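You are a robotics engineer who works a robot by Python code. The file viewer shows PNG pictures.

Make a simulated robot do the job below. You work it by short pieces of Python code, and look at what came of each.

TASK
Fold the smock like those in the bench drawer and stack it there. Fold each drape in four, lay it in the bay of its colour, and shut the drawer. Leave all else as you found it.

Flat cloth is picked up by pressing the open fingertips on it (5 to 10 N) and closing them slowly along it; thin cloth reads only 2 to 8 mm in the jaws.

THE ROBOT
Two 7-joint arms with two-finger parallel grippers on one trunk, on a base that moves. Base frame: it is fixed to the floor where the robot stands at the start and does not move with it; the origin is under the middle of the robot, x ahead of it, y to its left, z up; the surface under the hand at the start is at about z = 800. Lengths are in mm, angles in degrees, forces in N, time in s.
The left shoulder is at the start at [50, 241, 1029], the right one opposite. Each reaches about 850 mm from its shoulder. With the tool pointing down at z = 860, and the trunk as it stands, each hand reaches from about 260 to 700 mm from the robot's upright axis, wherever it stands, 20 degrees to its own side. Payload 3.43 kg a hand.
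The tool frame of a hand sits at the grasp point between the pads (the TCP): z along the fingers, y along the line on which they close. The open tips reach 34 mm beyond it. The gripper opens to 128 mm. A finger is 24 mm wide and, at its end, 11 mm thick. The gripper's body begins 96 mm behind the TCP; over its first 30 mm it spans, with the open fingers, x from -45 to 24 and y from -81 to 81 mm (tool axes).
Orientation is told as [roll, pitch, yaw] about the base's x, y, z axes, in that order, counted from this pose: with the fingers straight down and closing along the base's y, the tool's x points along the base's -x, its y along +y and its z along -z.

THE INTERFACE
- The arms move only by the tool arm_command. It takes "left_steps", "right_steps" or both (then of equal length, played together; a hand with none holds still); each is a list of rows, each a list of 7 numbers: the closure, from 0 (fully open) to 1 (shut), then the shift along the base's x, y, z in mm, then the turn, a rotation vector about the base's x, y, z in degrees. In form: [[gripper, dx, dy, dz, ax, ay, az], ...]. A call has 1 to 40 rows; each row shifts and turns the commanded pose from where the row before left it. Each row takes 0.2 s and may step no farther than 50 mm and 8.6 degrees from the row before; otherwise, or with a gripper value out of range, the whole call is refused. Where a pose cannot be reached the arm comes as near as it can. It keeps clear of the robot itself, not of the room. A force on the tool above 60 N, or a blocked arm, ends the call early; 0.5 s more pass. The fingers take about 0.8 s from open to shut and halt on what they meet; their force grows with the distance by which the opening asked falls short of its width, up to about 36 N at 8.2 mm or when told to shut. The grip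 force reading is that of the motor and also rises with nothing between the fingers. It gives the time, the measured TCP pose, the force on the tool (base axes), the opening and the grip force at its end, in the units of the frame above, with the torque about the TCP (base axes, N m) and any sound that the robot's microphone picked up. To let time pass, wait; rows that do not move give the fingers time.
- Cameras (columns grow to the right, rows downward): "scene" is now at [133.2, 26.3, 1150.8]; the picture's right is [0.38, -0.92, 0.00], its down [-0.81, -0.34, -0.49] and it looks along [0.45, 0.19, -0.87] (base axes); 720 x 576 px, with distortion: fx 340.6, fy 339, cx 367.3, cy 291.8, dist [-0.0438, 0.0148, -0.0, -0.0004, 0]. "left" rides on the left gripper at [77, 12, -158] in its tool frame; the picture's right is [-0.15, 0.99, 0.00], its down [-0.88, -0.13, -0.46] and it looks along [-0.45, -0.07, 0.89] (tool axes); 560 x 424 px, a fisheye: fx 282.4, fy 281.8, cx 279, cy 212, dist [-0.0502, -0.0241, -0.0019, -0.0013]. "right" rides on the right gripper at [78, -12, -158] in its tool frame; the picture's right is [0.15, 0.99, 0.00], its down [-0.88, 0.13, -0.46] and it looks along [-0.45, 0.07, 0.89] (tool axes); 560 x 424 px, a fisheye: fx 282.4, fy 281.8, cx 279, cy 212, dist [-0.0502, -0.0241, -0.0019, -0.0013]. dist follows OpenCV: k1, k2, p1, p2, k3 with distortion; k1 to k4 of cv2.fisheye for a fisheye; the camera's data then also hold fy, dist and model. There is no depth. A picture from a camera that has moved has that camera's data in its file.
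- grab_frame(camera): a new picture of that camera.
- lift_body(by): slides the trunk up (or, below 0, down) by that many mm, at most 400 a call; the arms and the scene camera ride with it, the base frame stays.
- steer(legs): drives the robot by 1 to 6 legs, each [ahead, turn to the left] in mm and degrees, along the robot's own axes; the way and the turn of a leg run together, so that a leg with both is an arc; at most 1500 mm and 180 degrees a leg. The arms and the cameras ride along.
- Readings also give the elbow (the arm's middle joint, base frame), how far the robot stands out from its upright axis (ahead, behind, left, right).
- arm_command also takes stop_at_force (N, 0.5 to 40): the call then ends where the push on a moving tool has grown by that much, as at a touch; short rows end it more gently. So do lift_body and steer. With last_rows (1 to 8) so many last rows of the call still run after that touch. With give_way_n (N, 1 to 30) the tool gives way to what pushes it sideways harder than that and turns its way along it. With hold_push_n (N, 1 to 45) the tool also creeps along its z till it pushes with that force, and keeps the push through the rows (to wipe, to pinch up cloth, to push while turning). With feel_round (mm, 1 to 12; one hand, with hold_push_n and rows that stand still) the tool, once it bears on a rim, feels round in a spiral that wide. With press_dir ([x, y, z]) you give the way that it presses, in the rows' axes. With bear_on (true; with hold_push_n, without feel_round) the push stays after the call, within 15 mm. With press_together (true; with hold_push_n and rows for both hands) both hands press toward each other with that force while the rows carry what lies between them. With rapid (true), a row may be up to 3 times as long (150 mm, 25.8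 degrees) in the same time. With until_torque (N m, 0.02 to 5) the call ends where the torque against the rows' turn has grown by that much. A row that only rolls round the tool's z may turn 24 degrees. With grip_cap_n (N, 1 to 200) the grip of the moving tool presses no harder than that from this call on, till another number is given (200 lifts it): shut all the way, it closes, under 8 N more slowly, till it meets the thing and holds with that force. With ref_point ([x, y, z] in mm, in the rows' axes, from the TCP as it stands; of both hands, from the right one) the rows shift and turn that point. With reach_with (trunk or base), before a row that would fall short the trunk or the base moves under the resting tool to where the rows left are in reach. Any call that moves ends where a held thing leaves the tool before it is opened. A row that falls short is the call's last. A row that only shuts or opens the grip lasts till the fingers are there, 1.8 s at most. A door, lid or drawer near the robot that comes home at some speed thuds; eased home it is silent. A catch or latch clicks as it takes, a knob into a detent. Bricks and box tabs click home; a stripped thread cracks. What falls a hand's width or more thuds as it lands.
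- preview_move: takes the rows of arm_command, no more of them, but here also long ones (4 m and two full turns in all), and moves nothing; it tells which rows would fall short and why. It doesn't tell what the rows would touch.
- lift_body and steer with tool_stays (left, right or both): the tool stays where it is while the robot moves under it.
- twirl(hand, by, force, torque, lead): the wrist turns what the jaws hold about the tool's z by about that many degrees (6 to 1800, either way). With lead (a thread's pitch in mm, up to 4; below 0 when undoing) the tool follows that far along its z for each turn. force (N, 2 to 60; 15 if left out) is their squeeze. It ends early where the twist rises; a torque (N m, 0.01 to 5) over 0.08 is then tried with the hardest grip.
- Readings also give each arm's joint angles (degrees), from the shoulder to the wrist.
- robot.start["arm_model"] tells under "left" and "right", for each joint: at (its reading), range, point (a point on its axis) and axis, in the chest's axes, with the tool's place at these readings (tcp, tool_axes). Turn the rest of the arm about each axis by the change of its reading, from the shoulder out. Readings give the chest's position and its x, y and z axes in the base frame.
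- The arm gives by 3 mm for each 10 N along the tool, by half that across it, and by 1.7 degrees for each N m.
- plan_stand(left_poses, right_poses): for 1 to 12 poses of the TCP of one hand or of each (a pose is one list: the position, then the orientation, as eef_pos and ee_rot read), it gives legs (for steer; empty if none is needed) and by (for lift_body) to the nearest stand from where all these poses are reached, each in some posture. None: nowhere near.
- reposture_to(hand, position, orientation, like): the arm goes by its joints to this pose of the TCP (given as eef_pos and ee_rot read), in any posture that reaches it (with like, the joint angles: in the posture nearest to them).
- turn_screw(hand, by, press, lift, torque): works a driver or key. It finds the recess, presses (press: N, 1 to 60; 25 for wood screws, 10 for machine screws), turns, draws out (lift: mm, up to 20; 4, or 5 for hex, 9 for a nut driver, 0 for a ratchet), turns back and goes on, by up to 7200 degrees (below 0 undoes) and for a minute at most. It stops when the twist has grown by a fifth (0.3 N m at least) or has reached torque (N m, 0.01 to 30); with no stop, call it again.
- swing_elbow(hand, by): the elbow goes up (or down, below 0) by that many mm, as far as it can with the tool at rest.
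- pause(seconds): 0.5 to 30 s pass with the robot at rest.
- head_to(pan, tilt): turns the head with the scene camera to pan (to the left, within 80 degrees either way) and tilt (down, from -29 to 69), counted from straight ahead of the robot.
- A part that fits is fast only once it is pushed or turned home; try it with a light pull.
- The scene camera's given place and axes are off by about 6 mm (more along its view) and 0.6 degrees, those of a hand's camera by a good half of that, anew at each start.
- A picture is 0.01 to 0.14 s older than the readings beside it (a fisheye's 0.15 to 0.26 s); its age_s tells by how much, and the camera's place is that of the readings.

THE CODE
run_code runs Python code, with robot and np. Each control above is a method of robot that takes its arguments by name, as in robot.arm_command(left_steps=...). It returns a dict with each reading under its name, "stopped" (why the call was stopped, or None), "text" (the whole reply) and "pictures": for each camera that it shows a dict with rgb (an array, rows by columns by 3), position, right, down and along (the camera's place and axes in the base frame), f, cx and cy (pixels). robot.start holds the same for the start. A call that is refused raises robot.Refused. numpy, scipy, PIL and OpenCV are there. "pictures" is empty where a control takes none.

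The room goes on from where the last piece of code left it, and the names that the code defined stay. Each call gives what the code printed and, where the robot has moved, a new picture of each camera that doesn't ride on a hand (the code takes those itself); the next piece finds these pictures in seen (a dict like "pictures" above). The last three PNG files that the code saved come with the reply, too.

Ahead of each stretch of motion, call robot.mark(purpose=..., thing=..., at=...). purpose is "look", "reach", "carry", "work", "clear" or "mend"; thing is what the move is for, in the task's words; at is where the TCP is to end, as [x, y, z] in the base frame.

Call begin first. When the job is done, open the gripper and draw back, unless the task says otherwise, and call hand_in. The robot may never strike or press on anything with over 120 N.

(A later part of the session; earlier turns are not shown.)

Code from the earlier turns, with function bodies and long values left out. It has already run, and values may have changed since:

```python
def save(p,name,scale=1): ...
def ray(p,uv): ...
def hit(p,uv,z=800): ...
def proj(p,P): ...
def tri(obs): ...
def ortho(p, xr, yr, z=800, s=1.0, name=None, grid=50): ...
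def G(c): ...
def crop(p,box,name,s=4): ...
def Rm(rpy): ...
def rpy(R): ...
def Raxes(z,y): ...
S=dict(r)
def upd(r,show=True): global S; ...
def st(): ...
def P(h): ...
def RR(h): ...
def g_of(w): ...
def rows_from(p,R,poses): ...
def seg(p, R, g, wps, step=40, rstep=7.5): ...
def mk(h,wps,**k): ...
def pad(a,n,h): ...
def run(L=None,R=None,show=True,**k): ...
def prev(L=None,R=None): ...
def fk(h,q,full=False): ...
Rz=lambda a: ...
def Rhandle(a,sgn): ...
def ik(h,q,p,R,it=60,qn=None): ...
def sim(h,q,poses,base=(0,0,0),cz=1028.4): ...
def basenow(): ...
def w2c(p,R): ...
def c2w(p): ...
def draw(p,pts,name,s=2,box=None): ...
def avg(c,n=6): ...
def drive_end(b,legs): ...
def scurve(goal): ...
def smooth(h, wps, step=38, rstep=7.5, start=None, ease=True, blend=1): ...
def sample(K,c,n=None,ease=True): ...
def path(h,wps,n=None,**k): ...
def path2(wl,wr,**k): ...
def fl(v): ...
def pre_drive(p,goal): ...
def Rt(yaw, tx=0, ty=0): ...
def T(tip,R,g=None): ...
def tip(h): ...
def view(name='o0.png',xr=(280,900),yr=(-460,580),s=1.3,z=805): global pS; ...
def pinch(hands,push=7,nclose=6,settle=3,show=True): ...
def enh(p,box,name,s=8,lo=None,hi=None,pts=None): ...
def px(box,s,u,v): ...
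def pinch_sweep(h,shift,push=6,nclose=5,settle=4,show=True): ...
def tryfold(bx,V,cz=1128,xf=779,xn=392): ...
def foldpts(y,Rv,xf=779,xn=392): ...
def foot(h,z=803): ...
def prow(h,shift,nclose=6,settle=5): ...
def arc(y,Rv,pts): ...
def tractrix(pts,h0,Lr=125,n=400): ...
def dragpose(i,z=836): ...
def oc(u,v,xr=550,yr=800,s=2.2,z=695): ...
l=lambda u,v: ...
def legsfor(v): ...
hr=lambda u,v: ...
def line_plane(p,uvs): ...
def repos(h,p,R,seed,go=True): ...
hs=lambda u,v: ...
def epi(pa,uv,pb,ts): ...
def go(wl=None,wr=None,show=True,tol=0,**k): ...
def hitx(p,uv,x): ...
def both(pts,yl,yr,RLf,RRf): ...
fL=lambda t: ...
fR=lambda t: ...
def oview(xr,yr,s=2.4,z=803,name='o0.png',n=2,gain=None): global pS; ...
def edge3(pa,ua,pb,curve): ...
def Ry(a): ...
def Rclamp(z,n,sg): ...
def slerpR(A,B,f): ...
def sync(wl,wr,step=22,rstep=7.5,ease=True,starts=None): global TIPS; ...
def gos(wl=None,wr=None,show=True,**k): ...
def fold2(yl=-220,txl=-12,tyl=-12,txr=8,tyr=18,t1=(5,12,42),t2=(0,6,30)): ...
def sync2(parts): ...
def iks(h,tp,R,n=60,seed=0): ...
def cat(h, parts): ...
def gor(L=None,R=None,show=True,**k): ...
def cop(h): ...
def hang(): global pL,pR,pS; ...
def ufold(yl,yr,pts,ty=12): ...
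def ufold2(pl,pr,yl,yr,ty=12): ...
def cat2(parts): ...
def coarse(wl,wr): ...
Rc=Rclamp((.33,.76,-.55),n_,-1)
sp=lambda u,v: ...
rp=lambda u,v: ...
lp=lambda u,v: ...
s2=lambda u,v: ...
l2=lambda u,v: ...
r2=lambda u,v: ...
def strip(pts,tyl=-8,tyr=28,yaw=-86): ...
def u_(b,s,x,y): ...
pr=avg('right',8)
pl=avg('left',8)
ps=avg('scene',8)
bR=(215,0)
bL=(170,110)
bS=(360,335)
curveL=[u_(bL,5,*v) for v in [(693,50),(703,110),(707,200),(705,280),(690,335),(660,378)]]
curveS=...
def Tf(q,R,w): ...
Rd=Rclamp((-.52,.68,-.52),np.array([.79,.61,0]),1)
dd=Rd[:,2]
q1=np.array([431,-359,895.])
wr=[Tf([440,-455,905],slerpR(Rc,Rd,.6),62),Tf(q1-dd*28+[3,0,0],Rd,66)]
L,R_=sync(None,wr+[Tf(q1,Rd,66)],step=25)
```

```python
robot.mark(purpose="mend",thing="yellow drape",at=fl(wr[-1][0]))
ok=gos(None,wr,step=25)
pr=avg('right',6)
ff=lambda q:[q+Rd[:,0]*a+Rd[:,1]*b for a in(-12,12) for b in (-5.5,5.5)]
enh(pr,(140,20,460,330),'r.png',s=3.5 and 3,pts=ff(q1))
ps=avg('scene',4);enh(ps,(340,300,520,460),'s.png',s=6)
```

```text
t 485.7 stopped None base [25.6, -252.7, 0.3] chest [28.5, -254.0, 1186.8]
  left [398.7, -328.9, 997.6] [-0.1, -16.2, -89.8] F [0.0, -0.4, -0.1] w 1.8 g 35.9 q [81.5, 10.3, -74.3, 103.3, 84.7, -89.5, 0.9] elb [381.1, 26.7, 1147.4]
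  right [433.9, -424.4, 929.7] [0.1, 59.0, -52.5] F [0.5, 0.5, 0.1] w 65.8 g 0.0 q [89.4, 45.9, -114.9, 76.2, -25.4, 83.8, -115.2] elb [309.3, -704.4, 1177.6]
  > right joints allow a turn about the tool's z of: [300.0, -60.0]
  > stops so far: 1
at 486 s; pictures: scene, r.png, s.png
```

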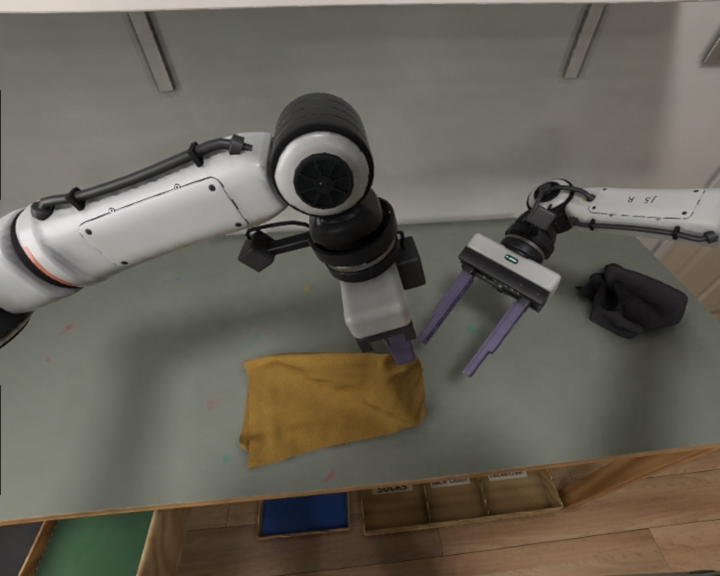

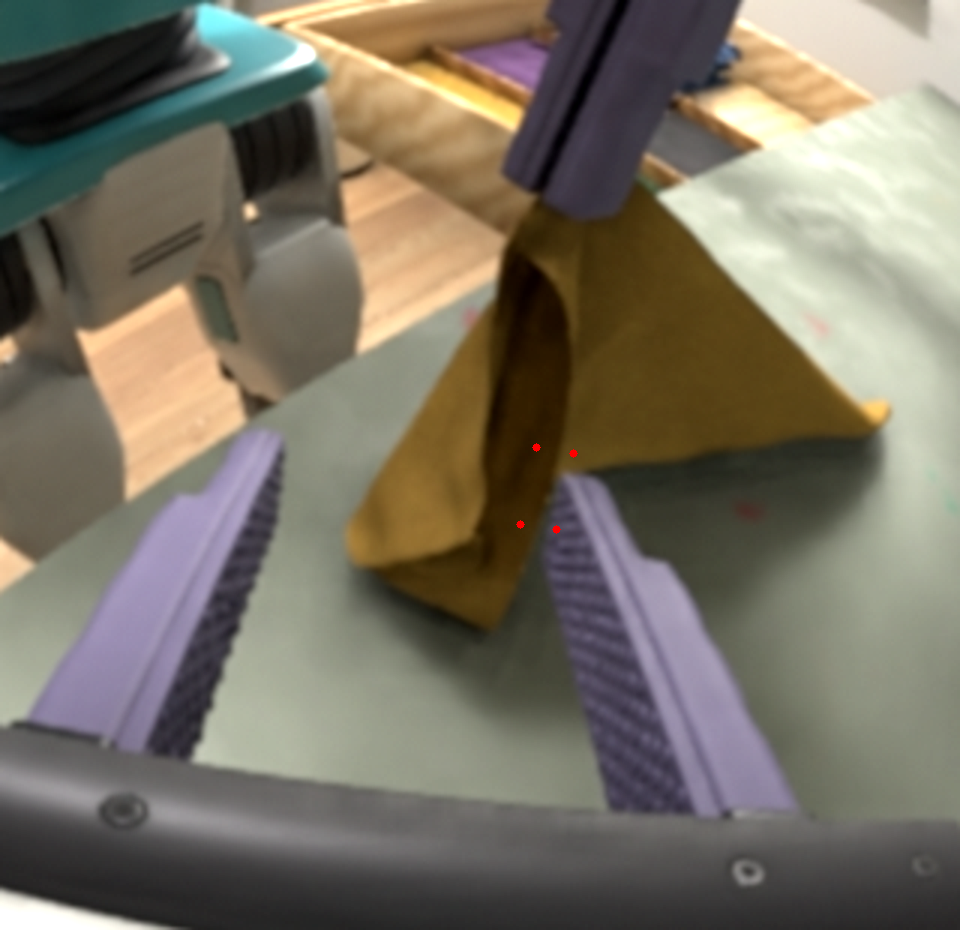

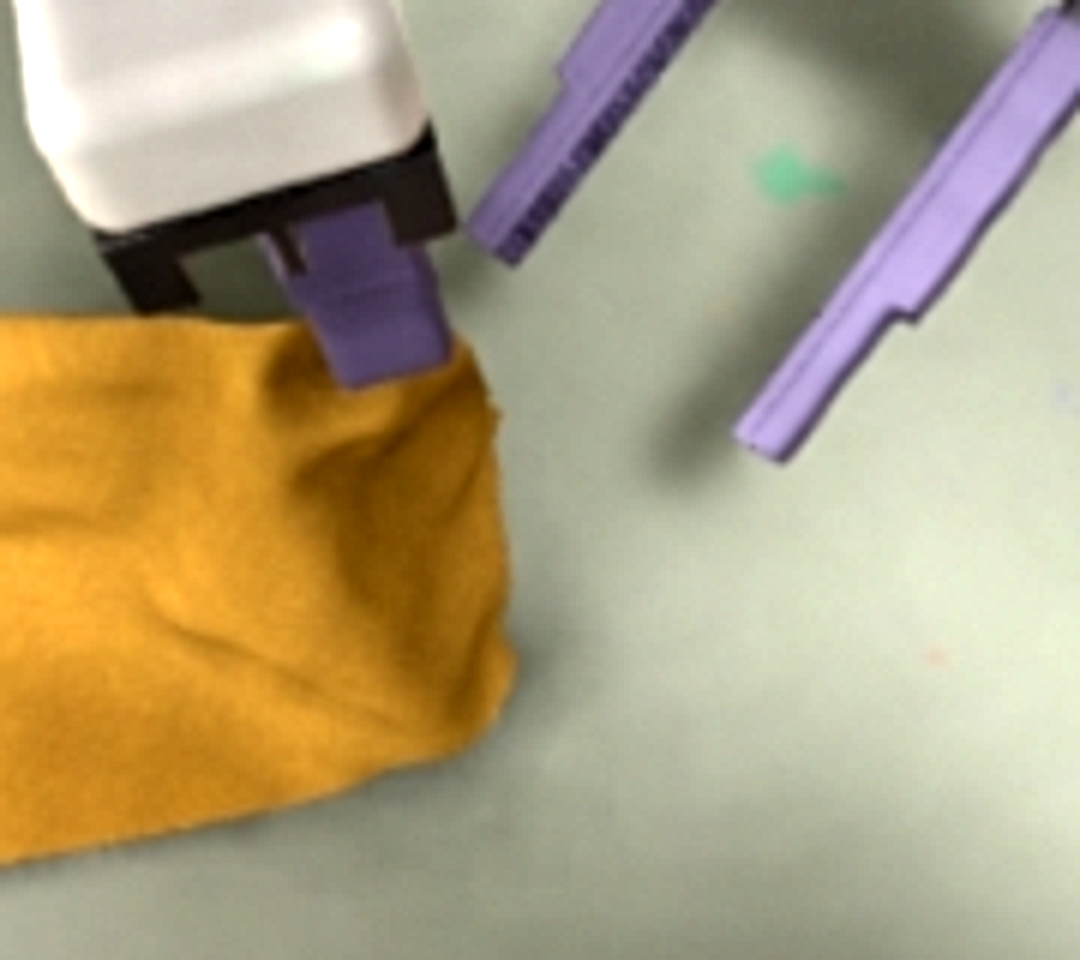

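```python
Rd2=Rclamp((-.42,.74,-.52),np.array([.87,.49,0]),1)
wr=[Tf([433,-368,903],Rd,66),Tf([421,-358,897],Rd,66),Tf([409,-368,893],Rd,66),Tf([396,-385,886],Rd2,66),Tf([386,-400,880],Rd2,66)]
robot.mark(purpose="mend",thing="yellow drape",at=fl(wr[-1][0]))
ok=gos(None,wr,step=9)
pr=avg('right',6);enh(pr,(140,20,460,330),'r.png',s=3)
ps=avg('scene',4);enh(ps,(340,300,520,460),'s.png',s=6)
```

```text
t 488.7 stopped None base [25.6, -252.7, 0.3] chest [27.7, -252.6, 1187.9]
  left [398.7, -328.9, 997.5] [-0.1, -16.2, -89.8] F [0.6, -0.1, -0.3] w 1.8 g 35.7 q [81.9, 10.4, -74.9, 103.3, 85.0, -88.9, 0.9] elb [384.7, 26.6, 1146.7]
  right [369.8, -444.0, 895.6] [0.4, 58.2, -60.0] F [-0.4, -0.4, -1.0] w 65.8 g 0.1 q [88.5, 60.6, -119.5, 95.0, -29.5, 69.5, -114.3] elb [249.9, -753.7, 1171.9]
  > right joints allow a turn about the tool's z of: [300.0, -60.0]
  > stops so far: 1
at 490 s; pictures: scene, r.png, s.png
```

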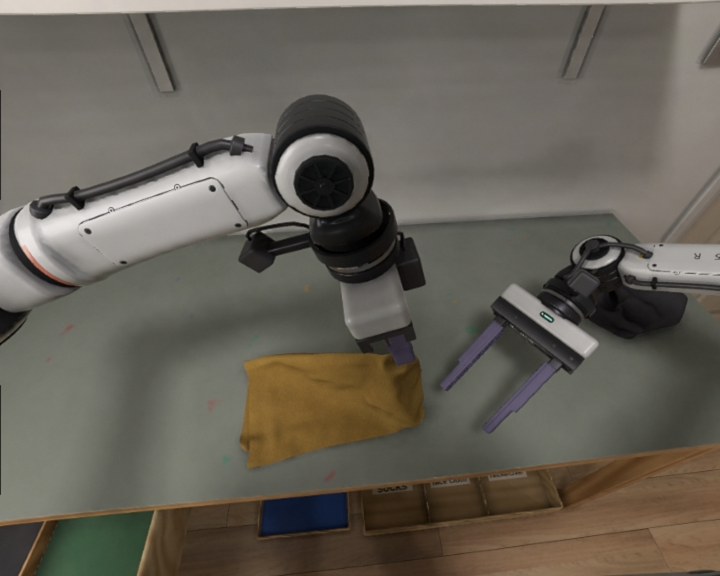

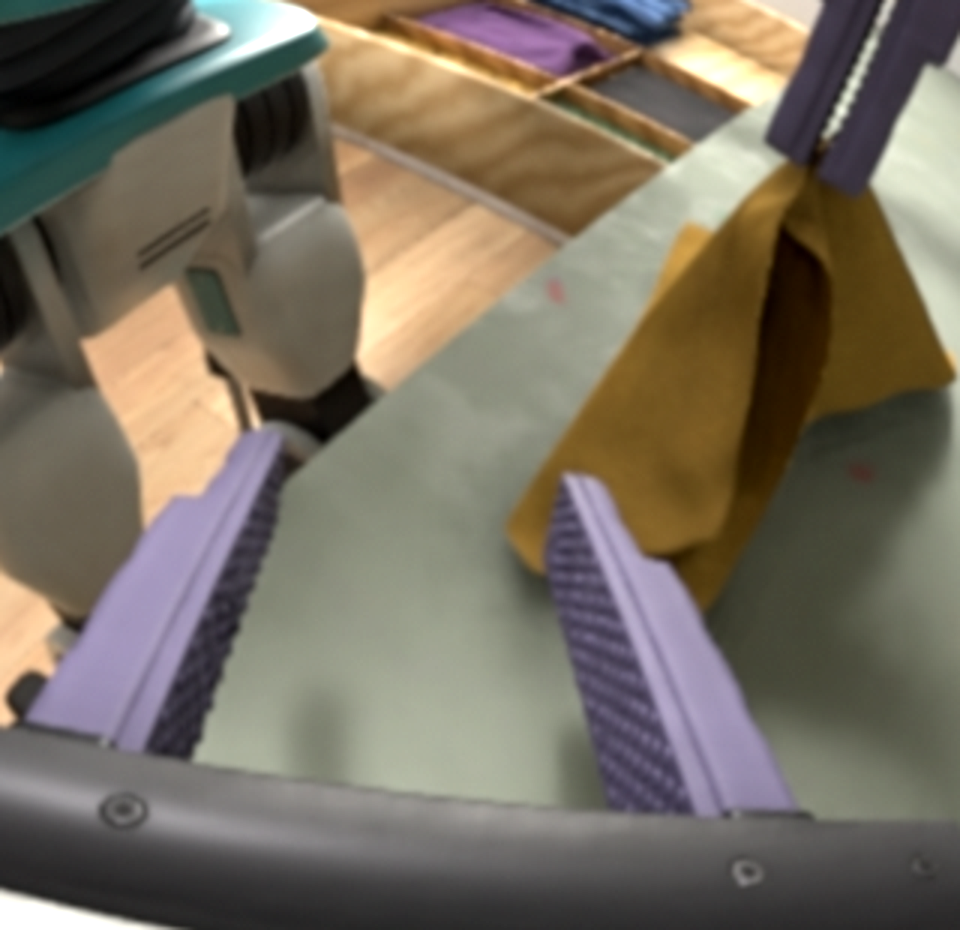

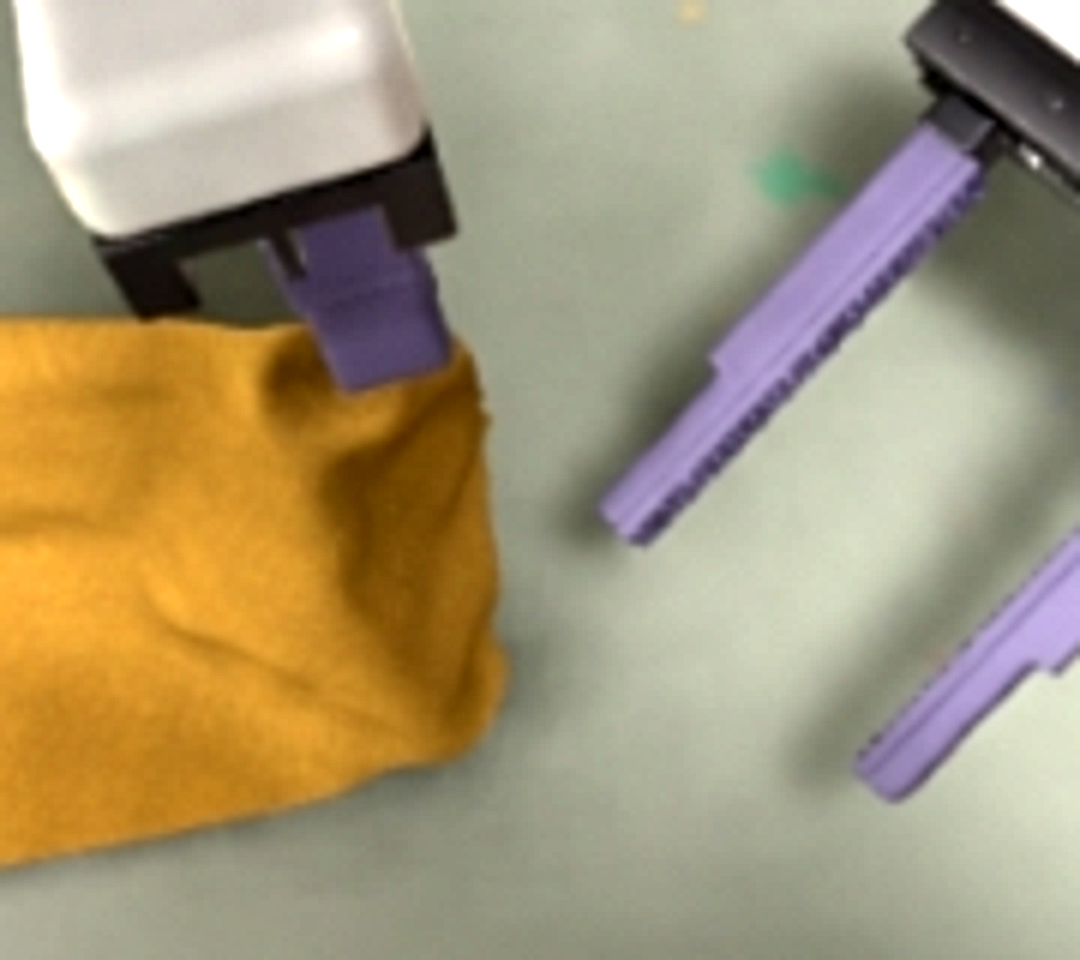

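```python
Rd=Rclamp((-.56,.66,-.50),np.array([.76,.65,0]),1)
wr=[Tf([422,-400,900],Rd,50),Tf([434,-374,910],Rd,34),Tf([425,-361,903],Rd,30),Tf([412,-350,896],Rd,30)]
robot.mark(purpose="mend",thing="yellow drape",at=fl(wr[-1][0]))
ok=gos(None,wr,step=12)
pr=avg('right',6);enh(pr,(180,40,420,280),'r.png',s=4)
ps=avg('scene',4);enh(ps,(340,300,520,460),'s.png',s=6)
```

```text
t 492.7 stopped None base [25.6, -252.7, 0.3] chest [27.6, -253.8, 1184.7]
  left [398.7, -328.8, 997.5] [-0.1, -16.2, -89.8] F [-0.6, -1.1, 0.1] w 1.8 g 35.9 q [82.2, 10.3, -74.6, 103.2, 85.4, -89.2, 1.0] elb [383.9, 26.6, 1146.0]
  right [413.6, -385.5, 914.0] [-0.2, 59.9, -49.9] F [-0.1, -0.4, 0.7] w 30.7 g 0.0 q [88.3, 42.3, -116.0, 80.3, -24.8, 78.9, -114.8] elb [319.0, -688.1, 1166.7]
  > right joints allow a turn about the tool's z of: [300.0, -70.0]
  > stops so far: 1
at 493 s; pictures: scene, r.png, s.png
```

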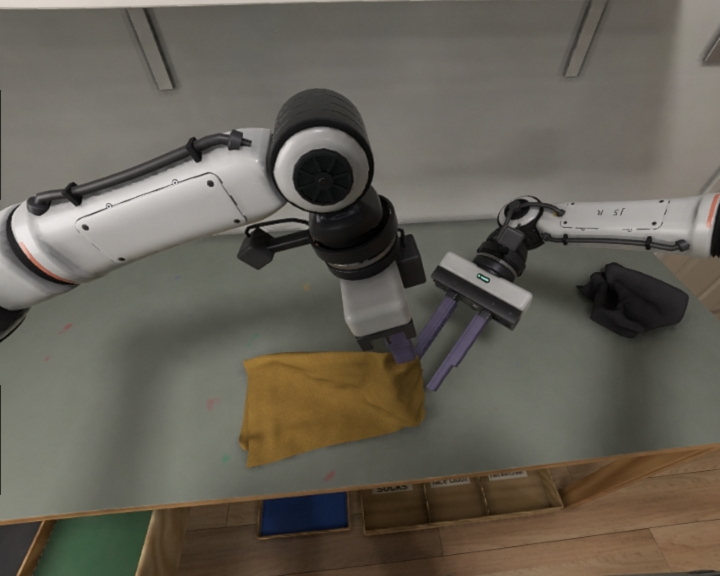

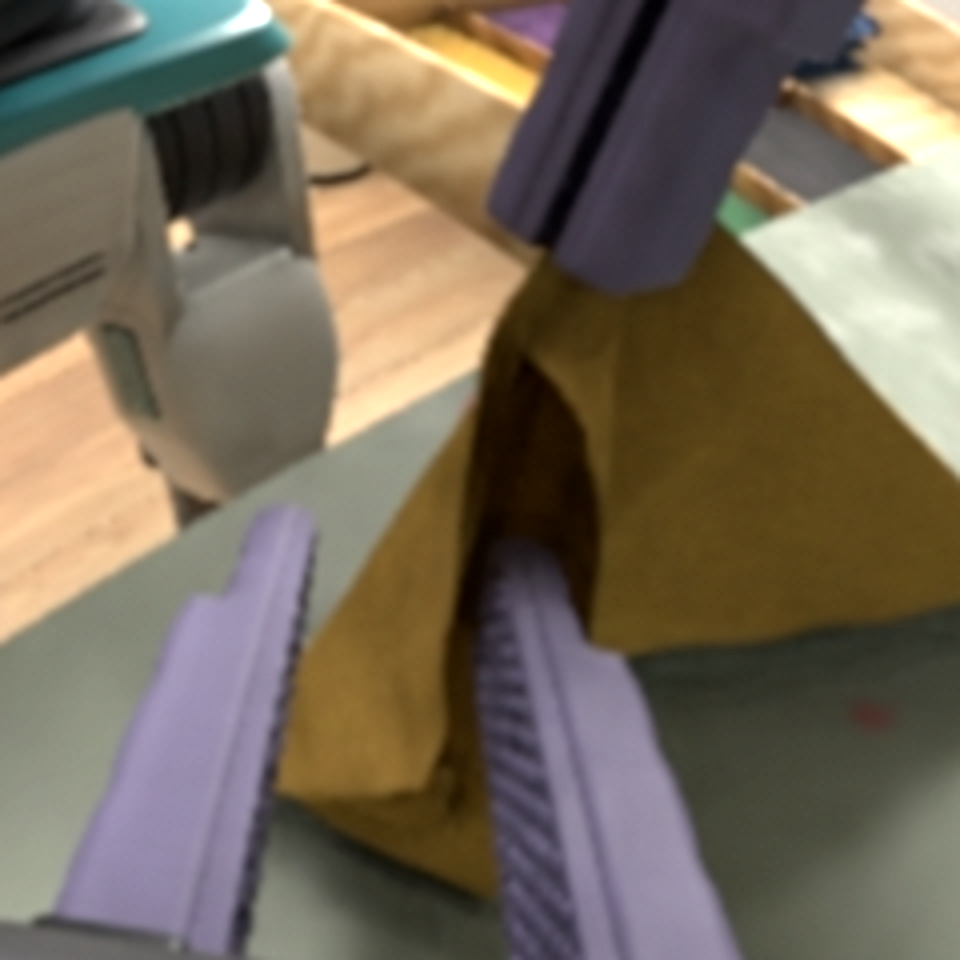

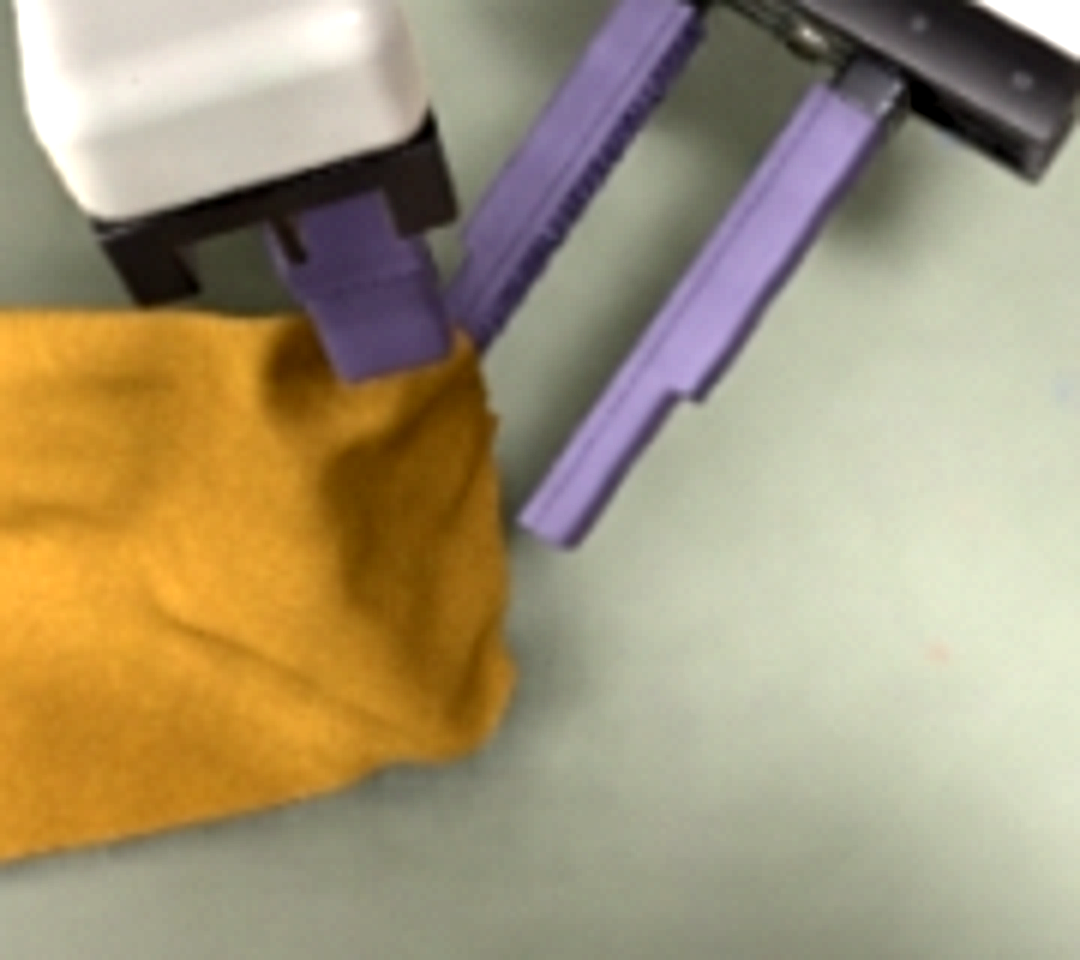

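```python
c0=np.array([412,-350,896.])-9.5*Rd[:,1]+3*Rd[:,2]
Rd3=Rclamp((-.15,.85,-.50),np.array([.98,.17,0]),1)
robot.mark(purpose="mend",thing="yellow drape",at=[372,-415,938])
L,R_=sync(None,[T(c0,Rd,1)],step=3,ease=False);R_+=[[1,0,0,0,0,0,0]]
ok=gor(None,R_)
if ok and S['right_width']>0.6:
    ok=gos(None,[T([390,-376,905],slerpR(Rd,Rd3,.5),1),T([368,-387,921],Rd3,1)],step=12)
pr=avg('right',6);enh(pr,(140,40,460,340),'r.png',s=3)
ps=avg('scene',4);enh(ps,(340,300,520,460),'s.png',s=6)
pl=avg('left',4);enh(pl,(100,60,460,360),'l.png',s=2)
```

```text
t 493.9 stopped None base [25.6, -252.7, 0.3] chest [27.7, -253.7, 1184.7]
  left [398.7, -328.8, 997.5] [-0.1, -16.2, -89.8] F [0.0, -0.4, 0.2] w 1.8 g 36.2 q [82.2, 10.3, -74.6, 103.2, 85.4, -89.2, 1.0] elb [383.9, 26.6, 1146.0]
  right [421.3, -376.7, 910.1] [0.4, 60.3, -49.3] F [0.9, 0.6, 0.1] w 2.0 g 35.9 q [87.0, 40.1, -115.2, 77.3, -24.2, 79.5, -115.4] elb [328.1, -680.3, 1163.3]
  > right joints allow a turn about the tool's z of: [300.0, -70.0]
  > stops so far: 1
t 495.8 stopped None base [25.6, -252.7, 0.3] chest [28.2, -253.1, 1188.4]
  left [395.4, -331.4, 998.1] [-0.3, -16.7, -90.0] F [-3.3, -5.7, -0.8] w 1.8 g 36.6 q [81.6, 10.4, -74.8, 103.4, 85.1, -88.4, 0.9] elb [380.8, 25.2, 1145.9]
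  right [375.0, -413.5, 939.3] [0.1, 60.0, -80.4] F [3.4, 6.4, 0.8] w 2.0 g 36.0 q [95.2, 71.9, -121.2, 112.4, -28.5, 50.5, -98.8] elb [194.1, -781.9, 1185.8]
  > right joints allow a turn about the tool's z of: [280.0, -80.0]
  > stops so far: 1
at 496 s; pictures: scene, r.png, s.png, l.png
```

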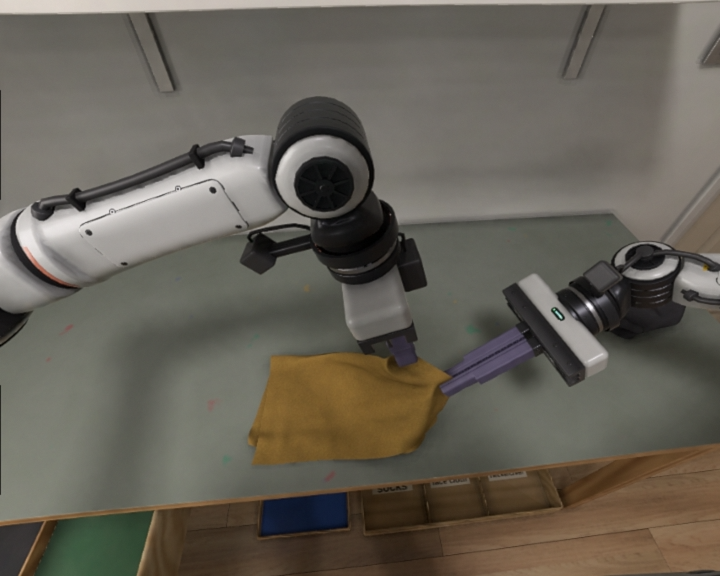

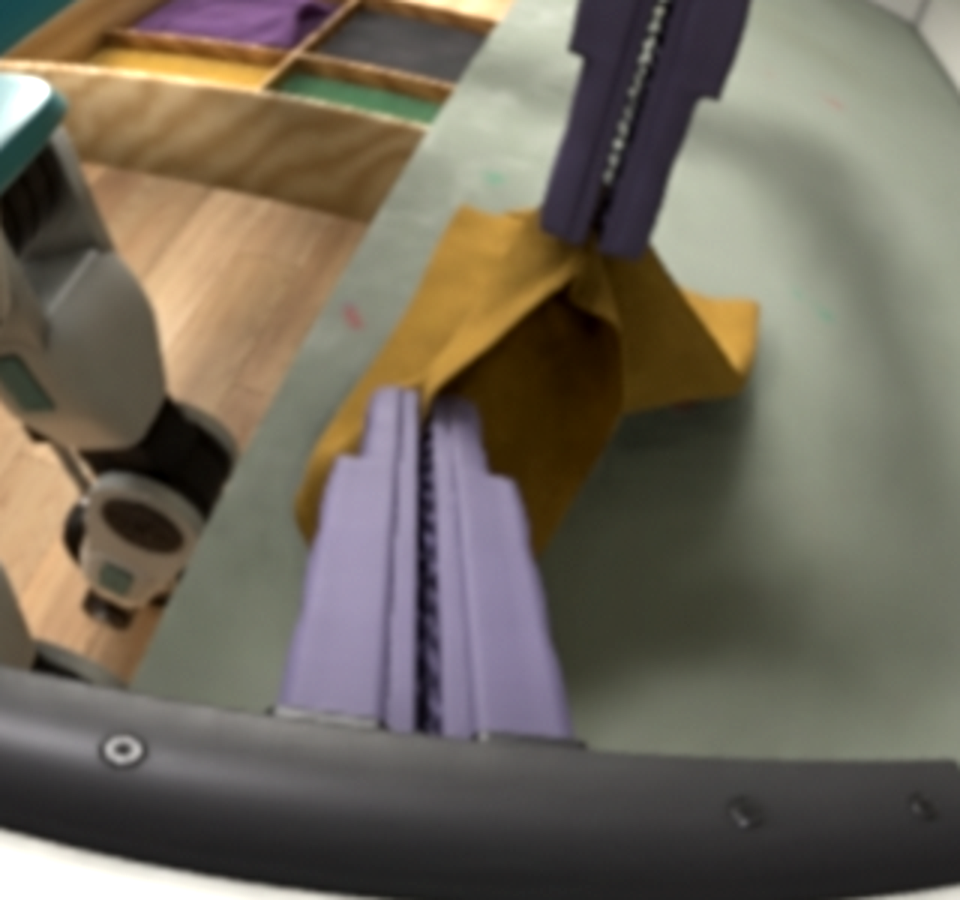

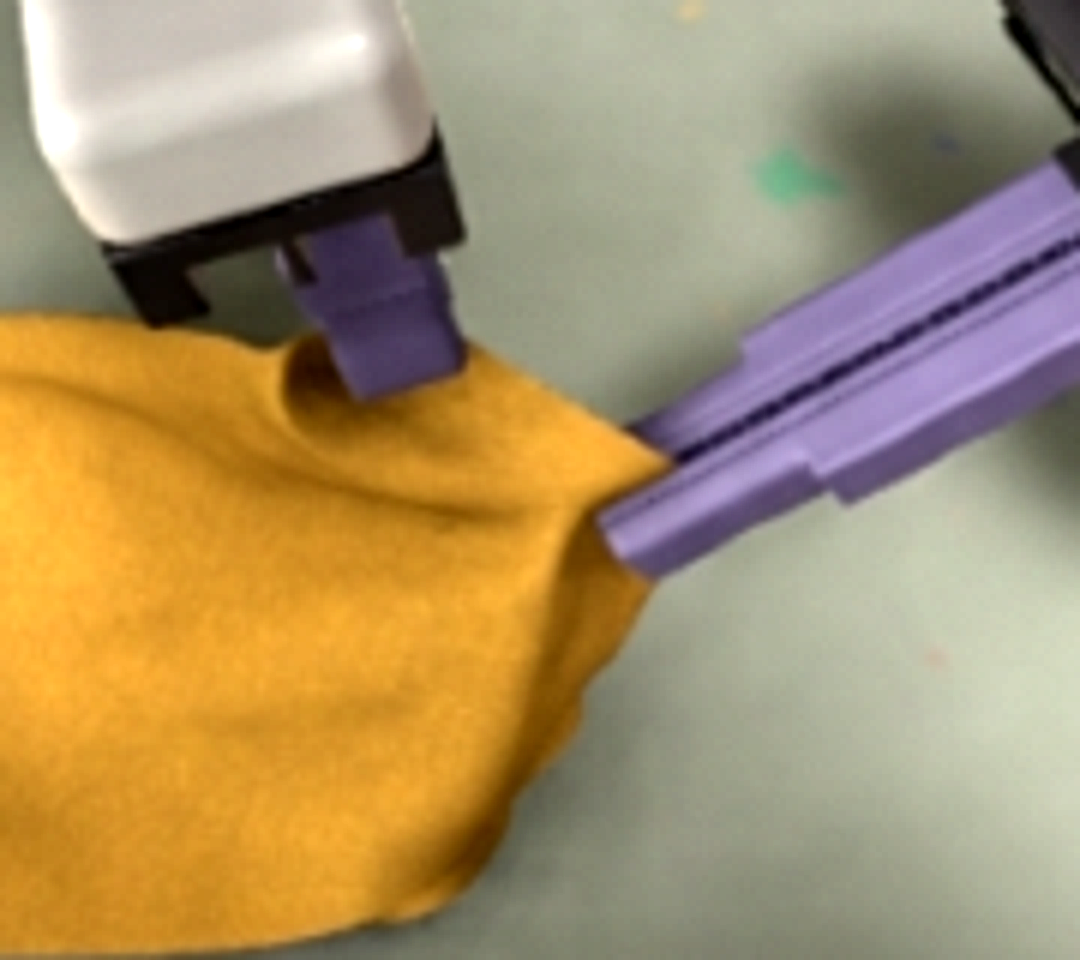

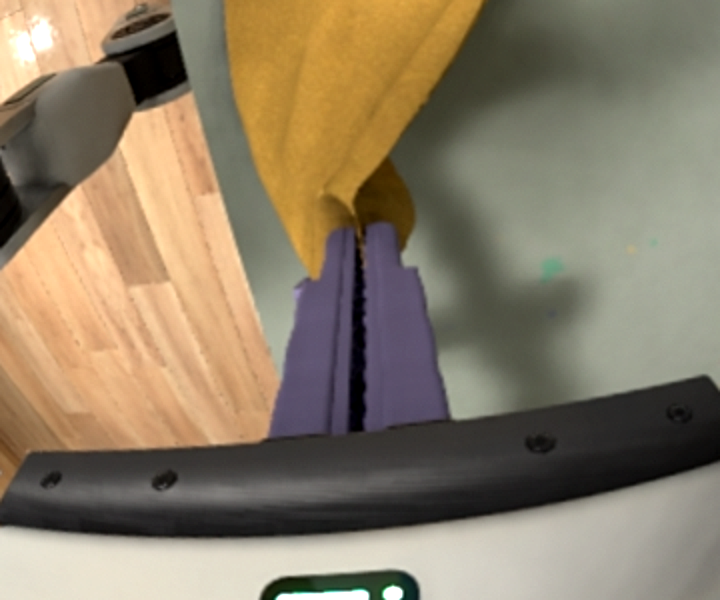

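```python
Rd2=Rclamp((-.42,.74,-.52),np.array([.87,.49,0]),1)
robot.mark(purpose="mend",thing="yellow drape",at=[385,-425,880])
R_=cat('right',[([T([382,-373,908],slerpR(Rd3,Rd2,.6),1)],dict(step=10)),
 ([Tf([388,-368,903],Rd2,14),Tf([386,-362,885],Rd2,30),Tf([384,-364,862],Rd2,48),Tf([394,-392,858],Rd2,62),Tf([412,-412,872],Rd2,66)],dict(step=10))])
ok=gor(None,R_)
pr=avg('right',6);enh(pr,(140,40,460,340),'r.png',s=3)
ps=avg('scene',4);enh(ps,(220,280,520,490),'s.png',s=4)
pl=avg('left',4);enh(pl,(100,60,460,360),'l.png',s=2)
```

```text
t 500.8 stopped None base [25.6, -252.7, 0.3] chest [28.5, -253.8, 1184.0]
  left [398.2, -329.2, 999.3] [-0.1, -16.3, -90.0] F [-0.3, 0.7, -0.2] w 1.8 g 35.8 q [82.3, 10.3, -74.5, 103.2, 85.4, -89.2, 1.0] elb [380.9, 26.3, 1148.5]
  right [391.4, -458.5, 889.6] [-0.5, 58.3, -60.5] F [1.0, -0.7, 0.7] w 65.5 g 0.0 q [89.3, 57.2, -121.2, 87.7, -26.5, 73.6, -117.3] elb [265.8, -743.4, 1170.7]
  > right joints allow a turn about the tool's z of: [300.0, -60.0]
  > stops so far: 1
at 501 s; pictures: scene, r.png, s.png, l.png
```

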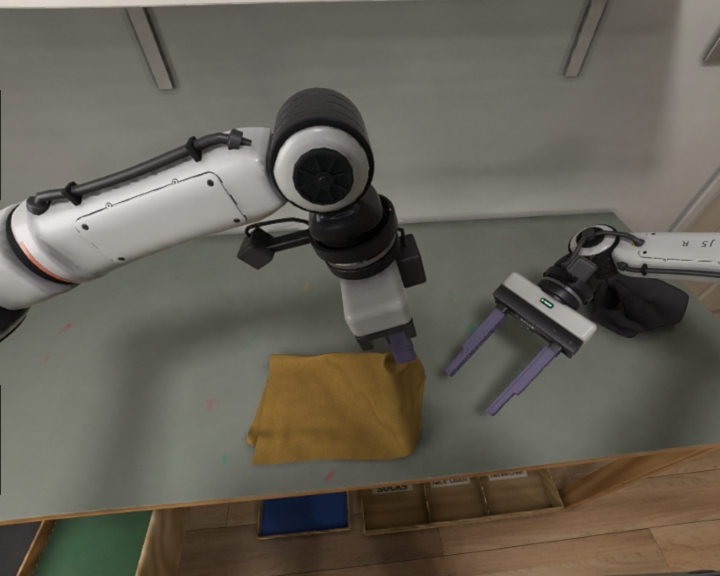

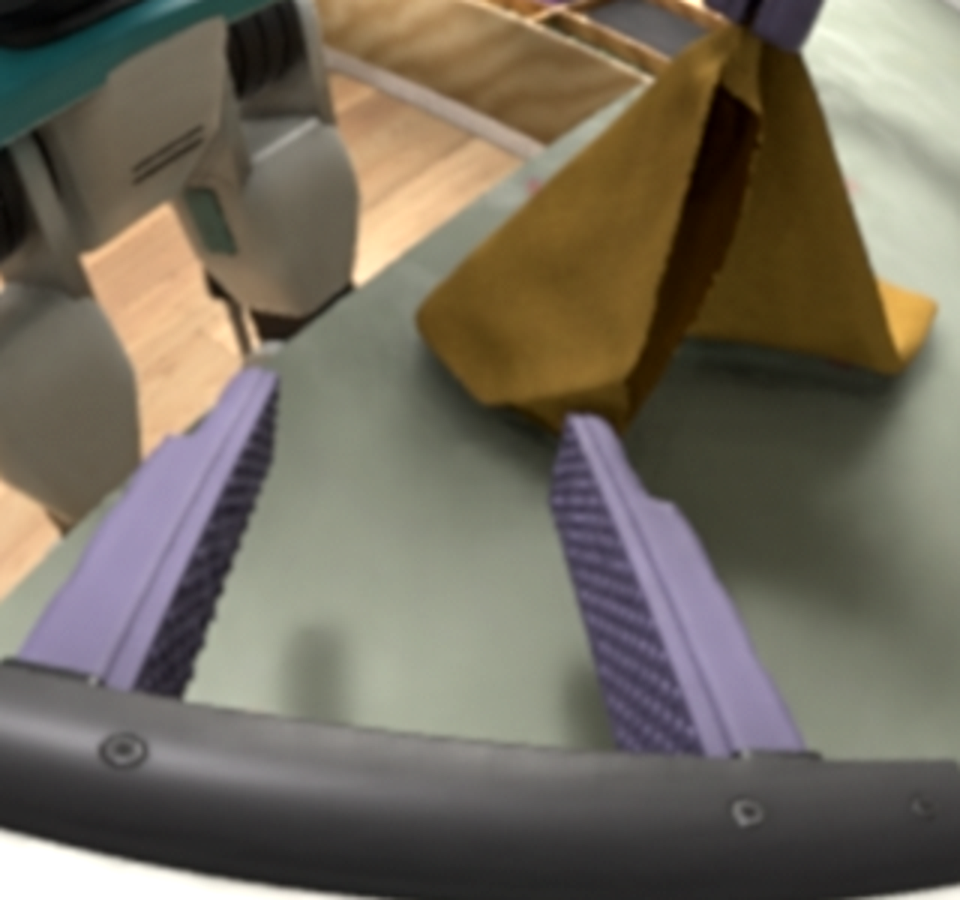

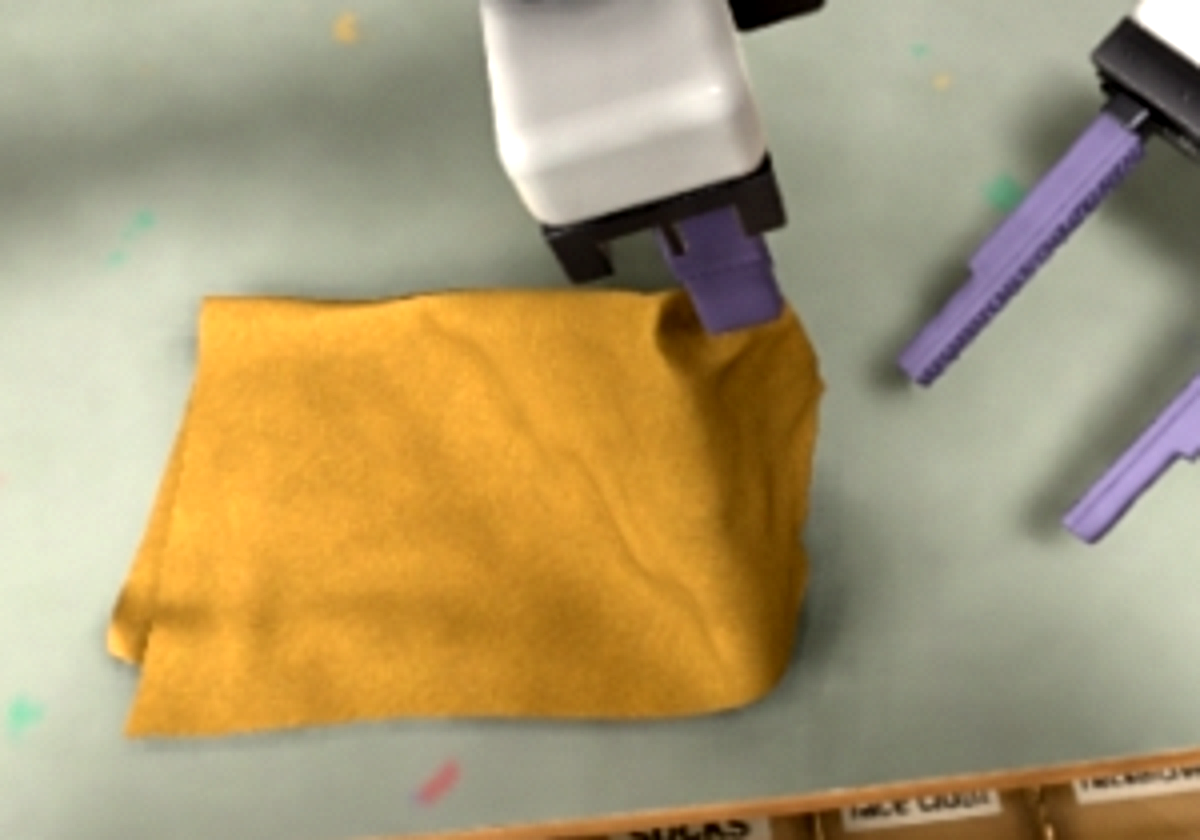

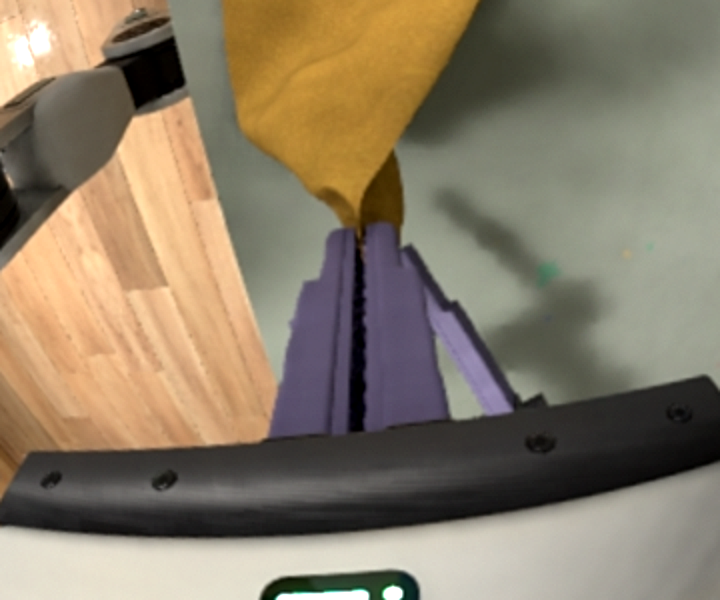

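```python
pr=avg('right',10);enh(pr,(265,120,385,210),'r.png',s=10,lo=10,hi=130)
oview((260,620),(-480,-40),s=2.2,z=805)
```

```text
at 501 s; pictures: r.png, o0.png
```

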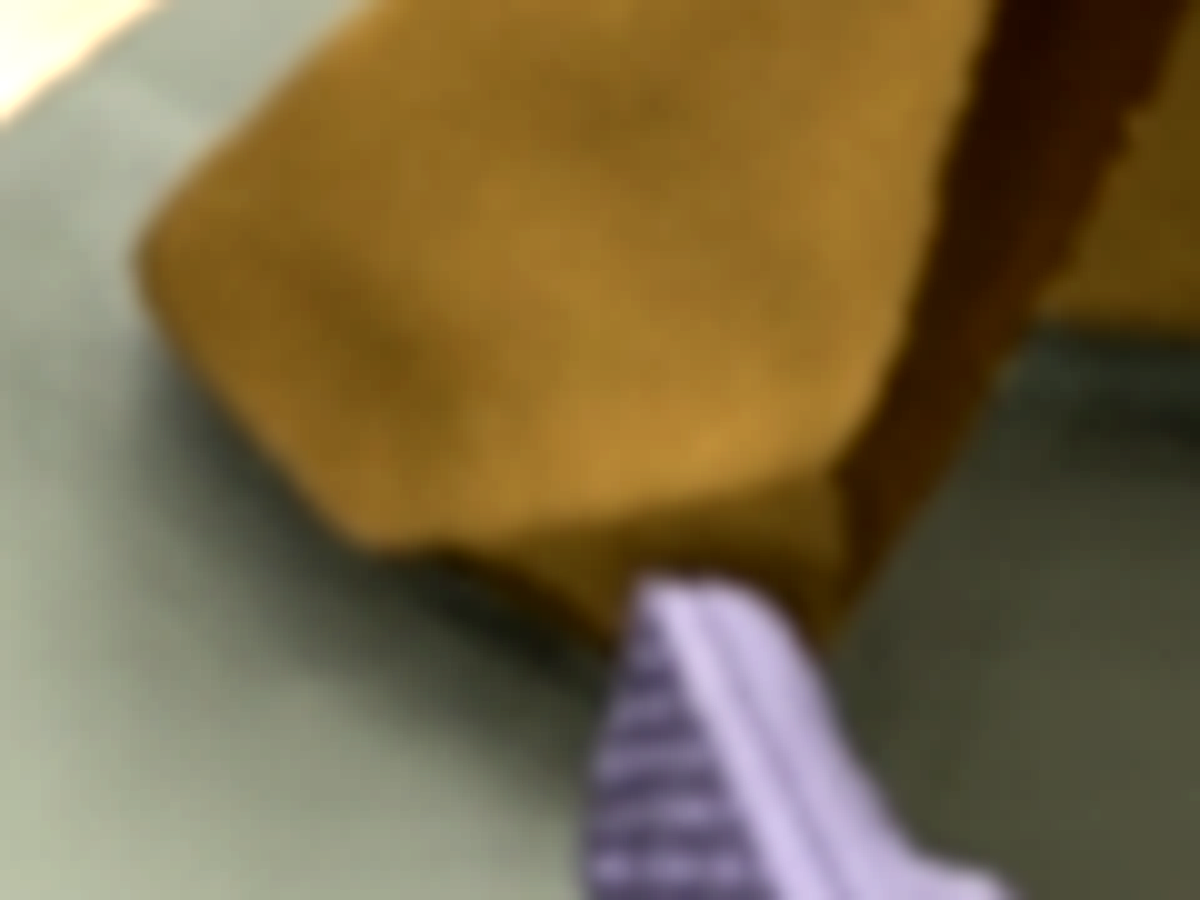

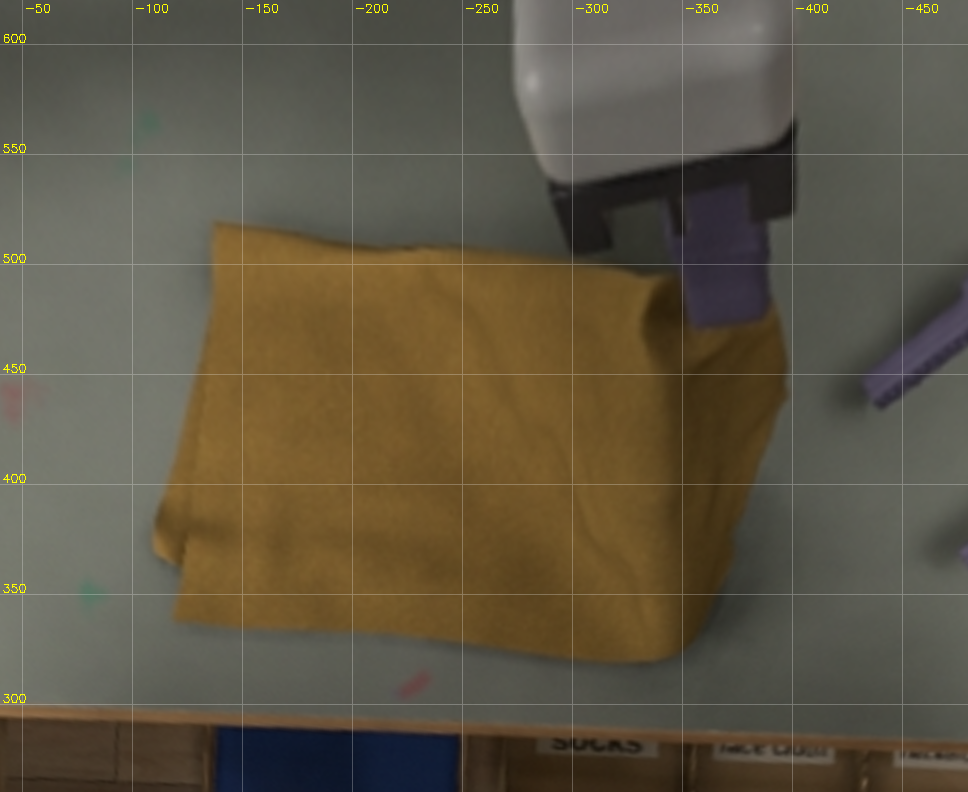

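```python
Re=Rclamp((-.62,.66,-.42),np.array([.73,.68,0]),1);print(rpy(Re))
wr=[Tf([440,-395,865],slerpR(Rd2,Re,.6),58),Tf([455,-368,850],Re,52)]
robot.mark(purpose="reach",thing="yellow drape",at=fl(wr[-1][0]))
pr0=pr
ok=gos(None,wr,step=16)
pr=avg('right',10);enh(pr,(200,60,400,280),'r.png',s=5,lo=10,hi=170)
```

```text
[ -0.21863185  65.11735109 -47.03091424]
t 502.6 stopped None base [25.6, -252.7, 0.3] chest [28.5, -253.8, 1184.0]
  left [398.1, -329.2, 999.4] [-0.1, -16.3, -90.0] F [-0.2, -0.4, -0.1] w 1.8 g 36.2 q [82.3, 10.3, -74.5, 103.2, 85.4, -89.2, 1.0] elb [380.9, 26.3, 1148.5]
  right [453.1, -412.0, 865.7] [-0.6, 65.1, -47.0] F [0.7, -0.2, 0.1] w 51.3 g 0.0 q [77.6, 30.4, -115.3, 50.4, -21.2, 95.9, -128.1] elb [347.0, -635.4, 1117.0]
  > right joints allow a turn about the tool's z of: [310.0, -50.0]
  > stops so far: 1
at 503 s; pictures: scene, r.png
```

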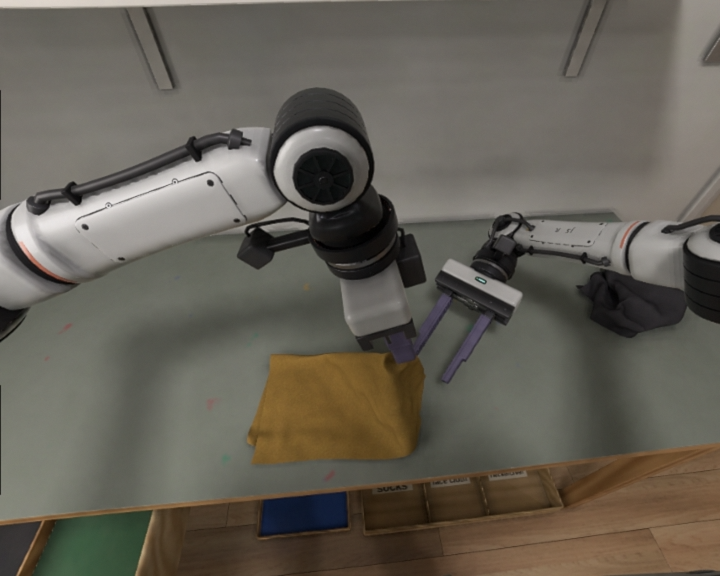

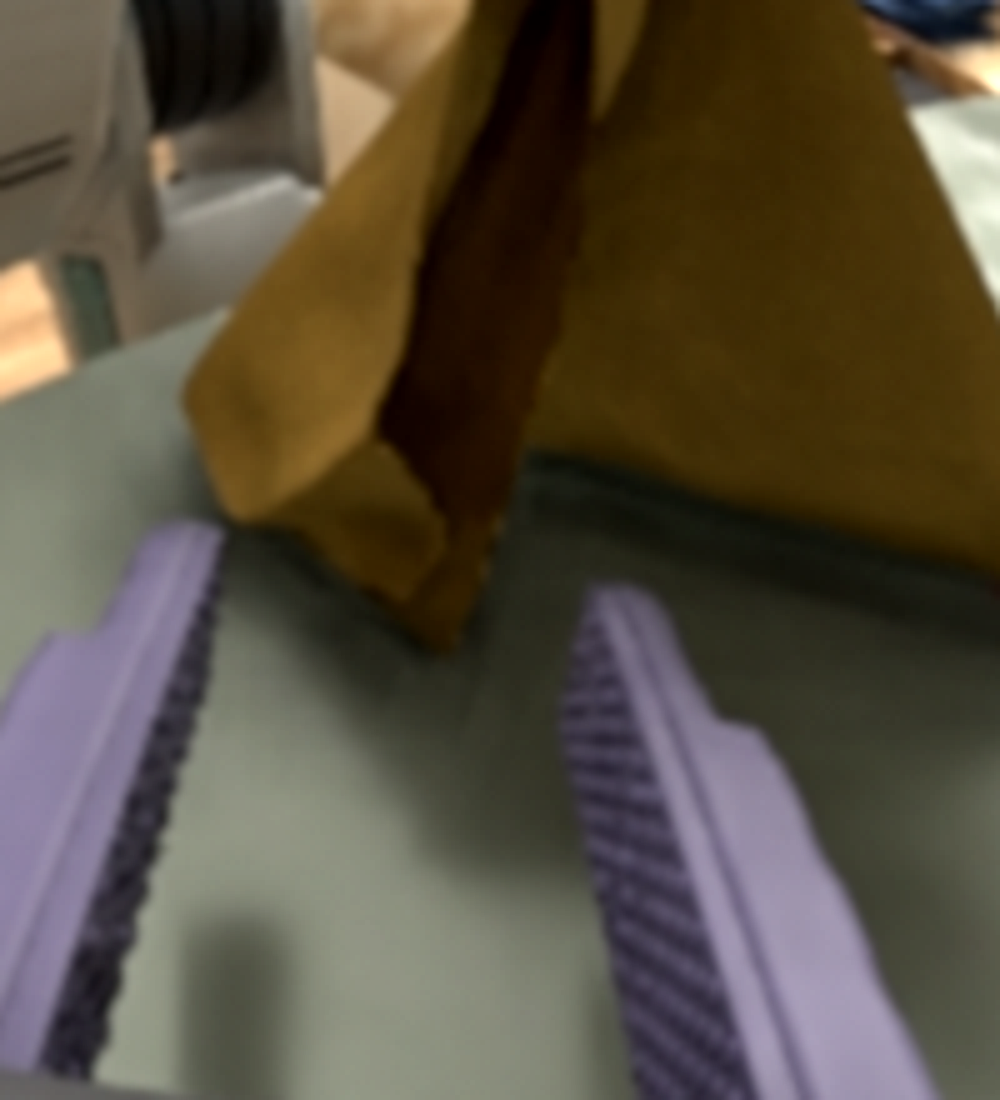

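```python
b0=(265,120);b1=(200,60)
print('Ps',tri([(pr0,u_(b0,10,835,465)),(pr,u_(b1,5,378,432))]))
print('Pn',tri([(pr0,u_(b0,10,385,550)),(pr,u_(b1,5,240,520))]))
print('bend',tri([(pr0,u_(b0,10,137,262)),(pr,u_(b1,5,183,398))]))
curve0=[u_(b0,10,*v) for v in [(1180,20),(1130,120),(1040,310),(950,470),(850,620),(800,720),(760,800)]]
for v in [(452,650),(480,580),(500,520),(530,420),(565,300)]:
    print('lower',v,edge3(pr,u_(b1,5,*v),pr0,curve0))
pl=avg('left',6);enh(pl,(220,90,360,230),'l.png',s=7)
print(tip('right'))
```

```text
Ps (array([ 409. , -378.1,  872.7]), [0.1, 0.1])
Pn (array([ 370.7, -370.6,  821.8]), [0.2, 0.2])
bend (array([ 326.4, -350.3,  815.9]), [1.5, 1.5])
lower (452, 650) (array([ 414.5, -354.4,  812.5]), [0.0, 0.0])
lower (480, 580) (array([ 414. , -350.2,  828.4]), [0.0, 0.0])
lower (500, 520) (array([ 415.1, -350.4,  844.3]), [0.0, 0.0])
lower (530, 420) (array([ 416.2, -350.4,  867.6]), [0.0, 0.0])
lower (565, 300) (array([ 416. , -348.7,  891. ]), [0.1, 0.1])
[ 431.80827554 -389.68947592  851.38556726]
at 503 s; pictures: l.png
```

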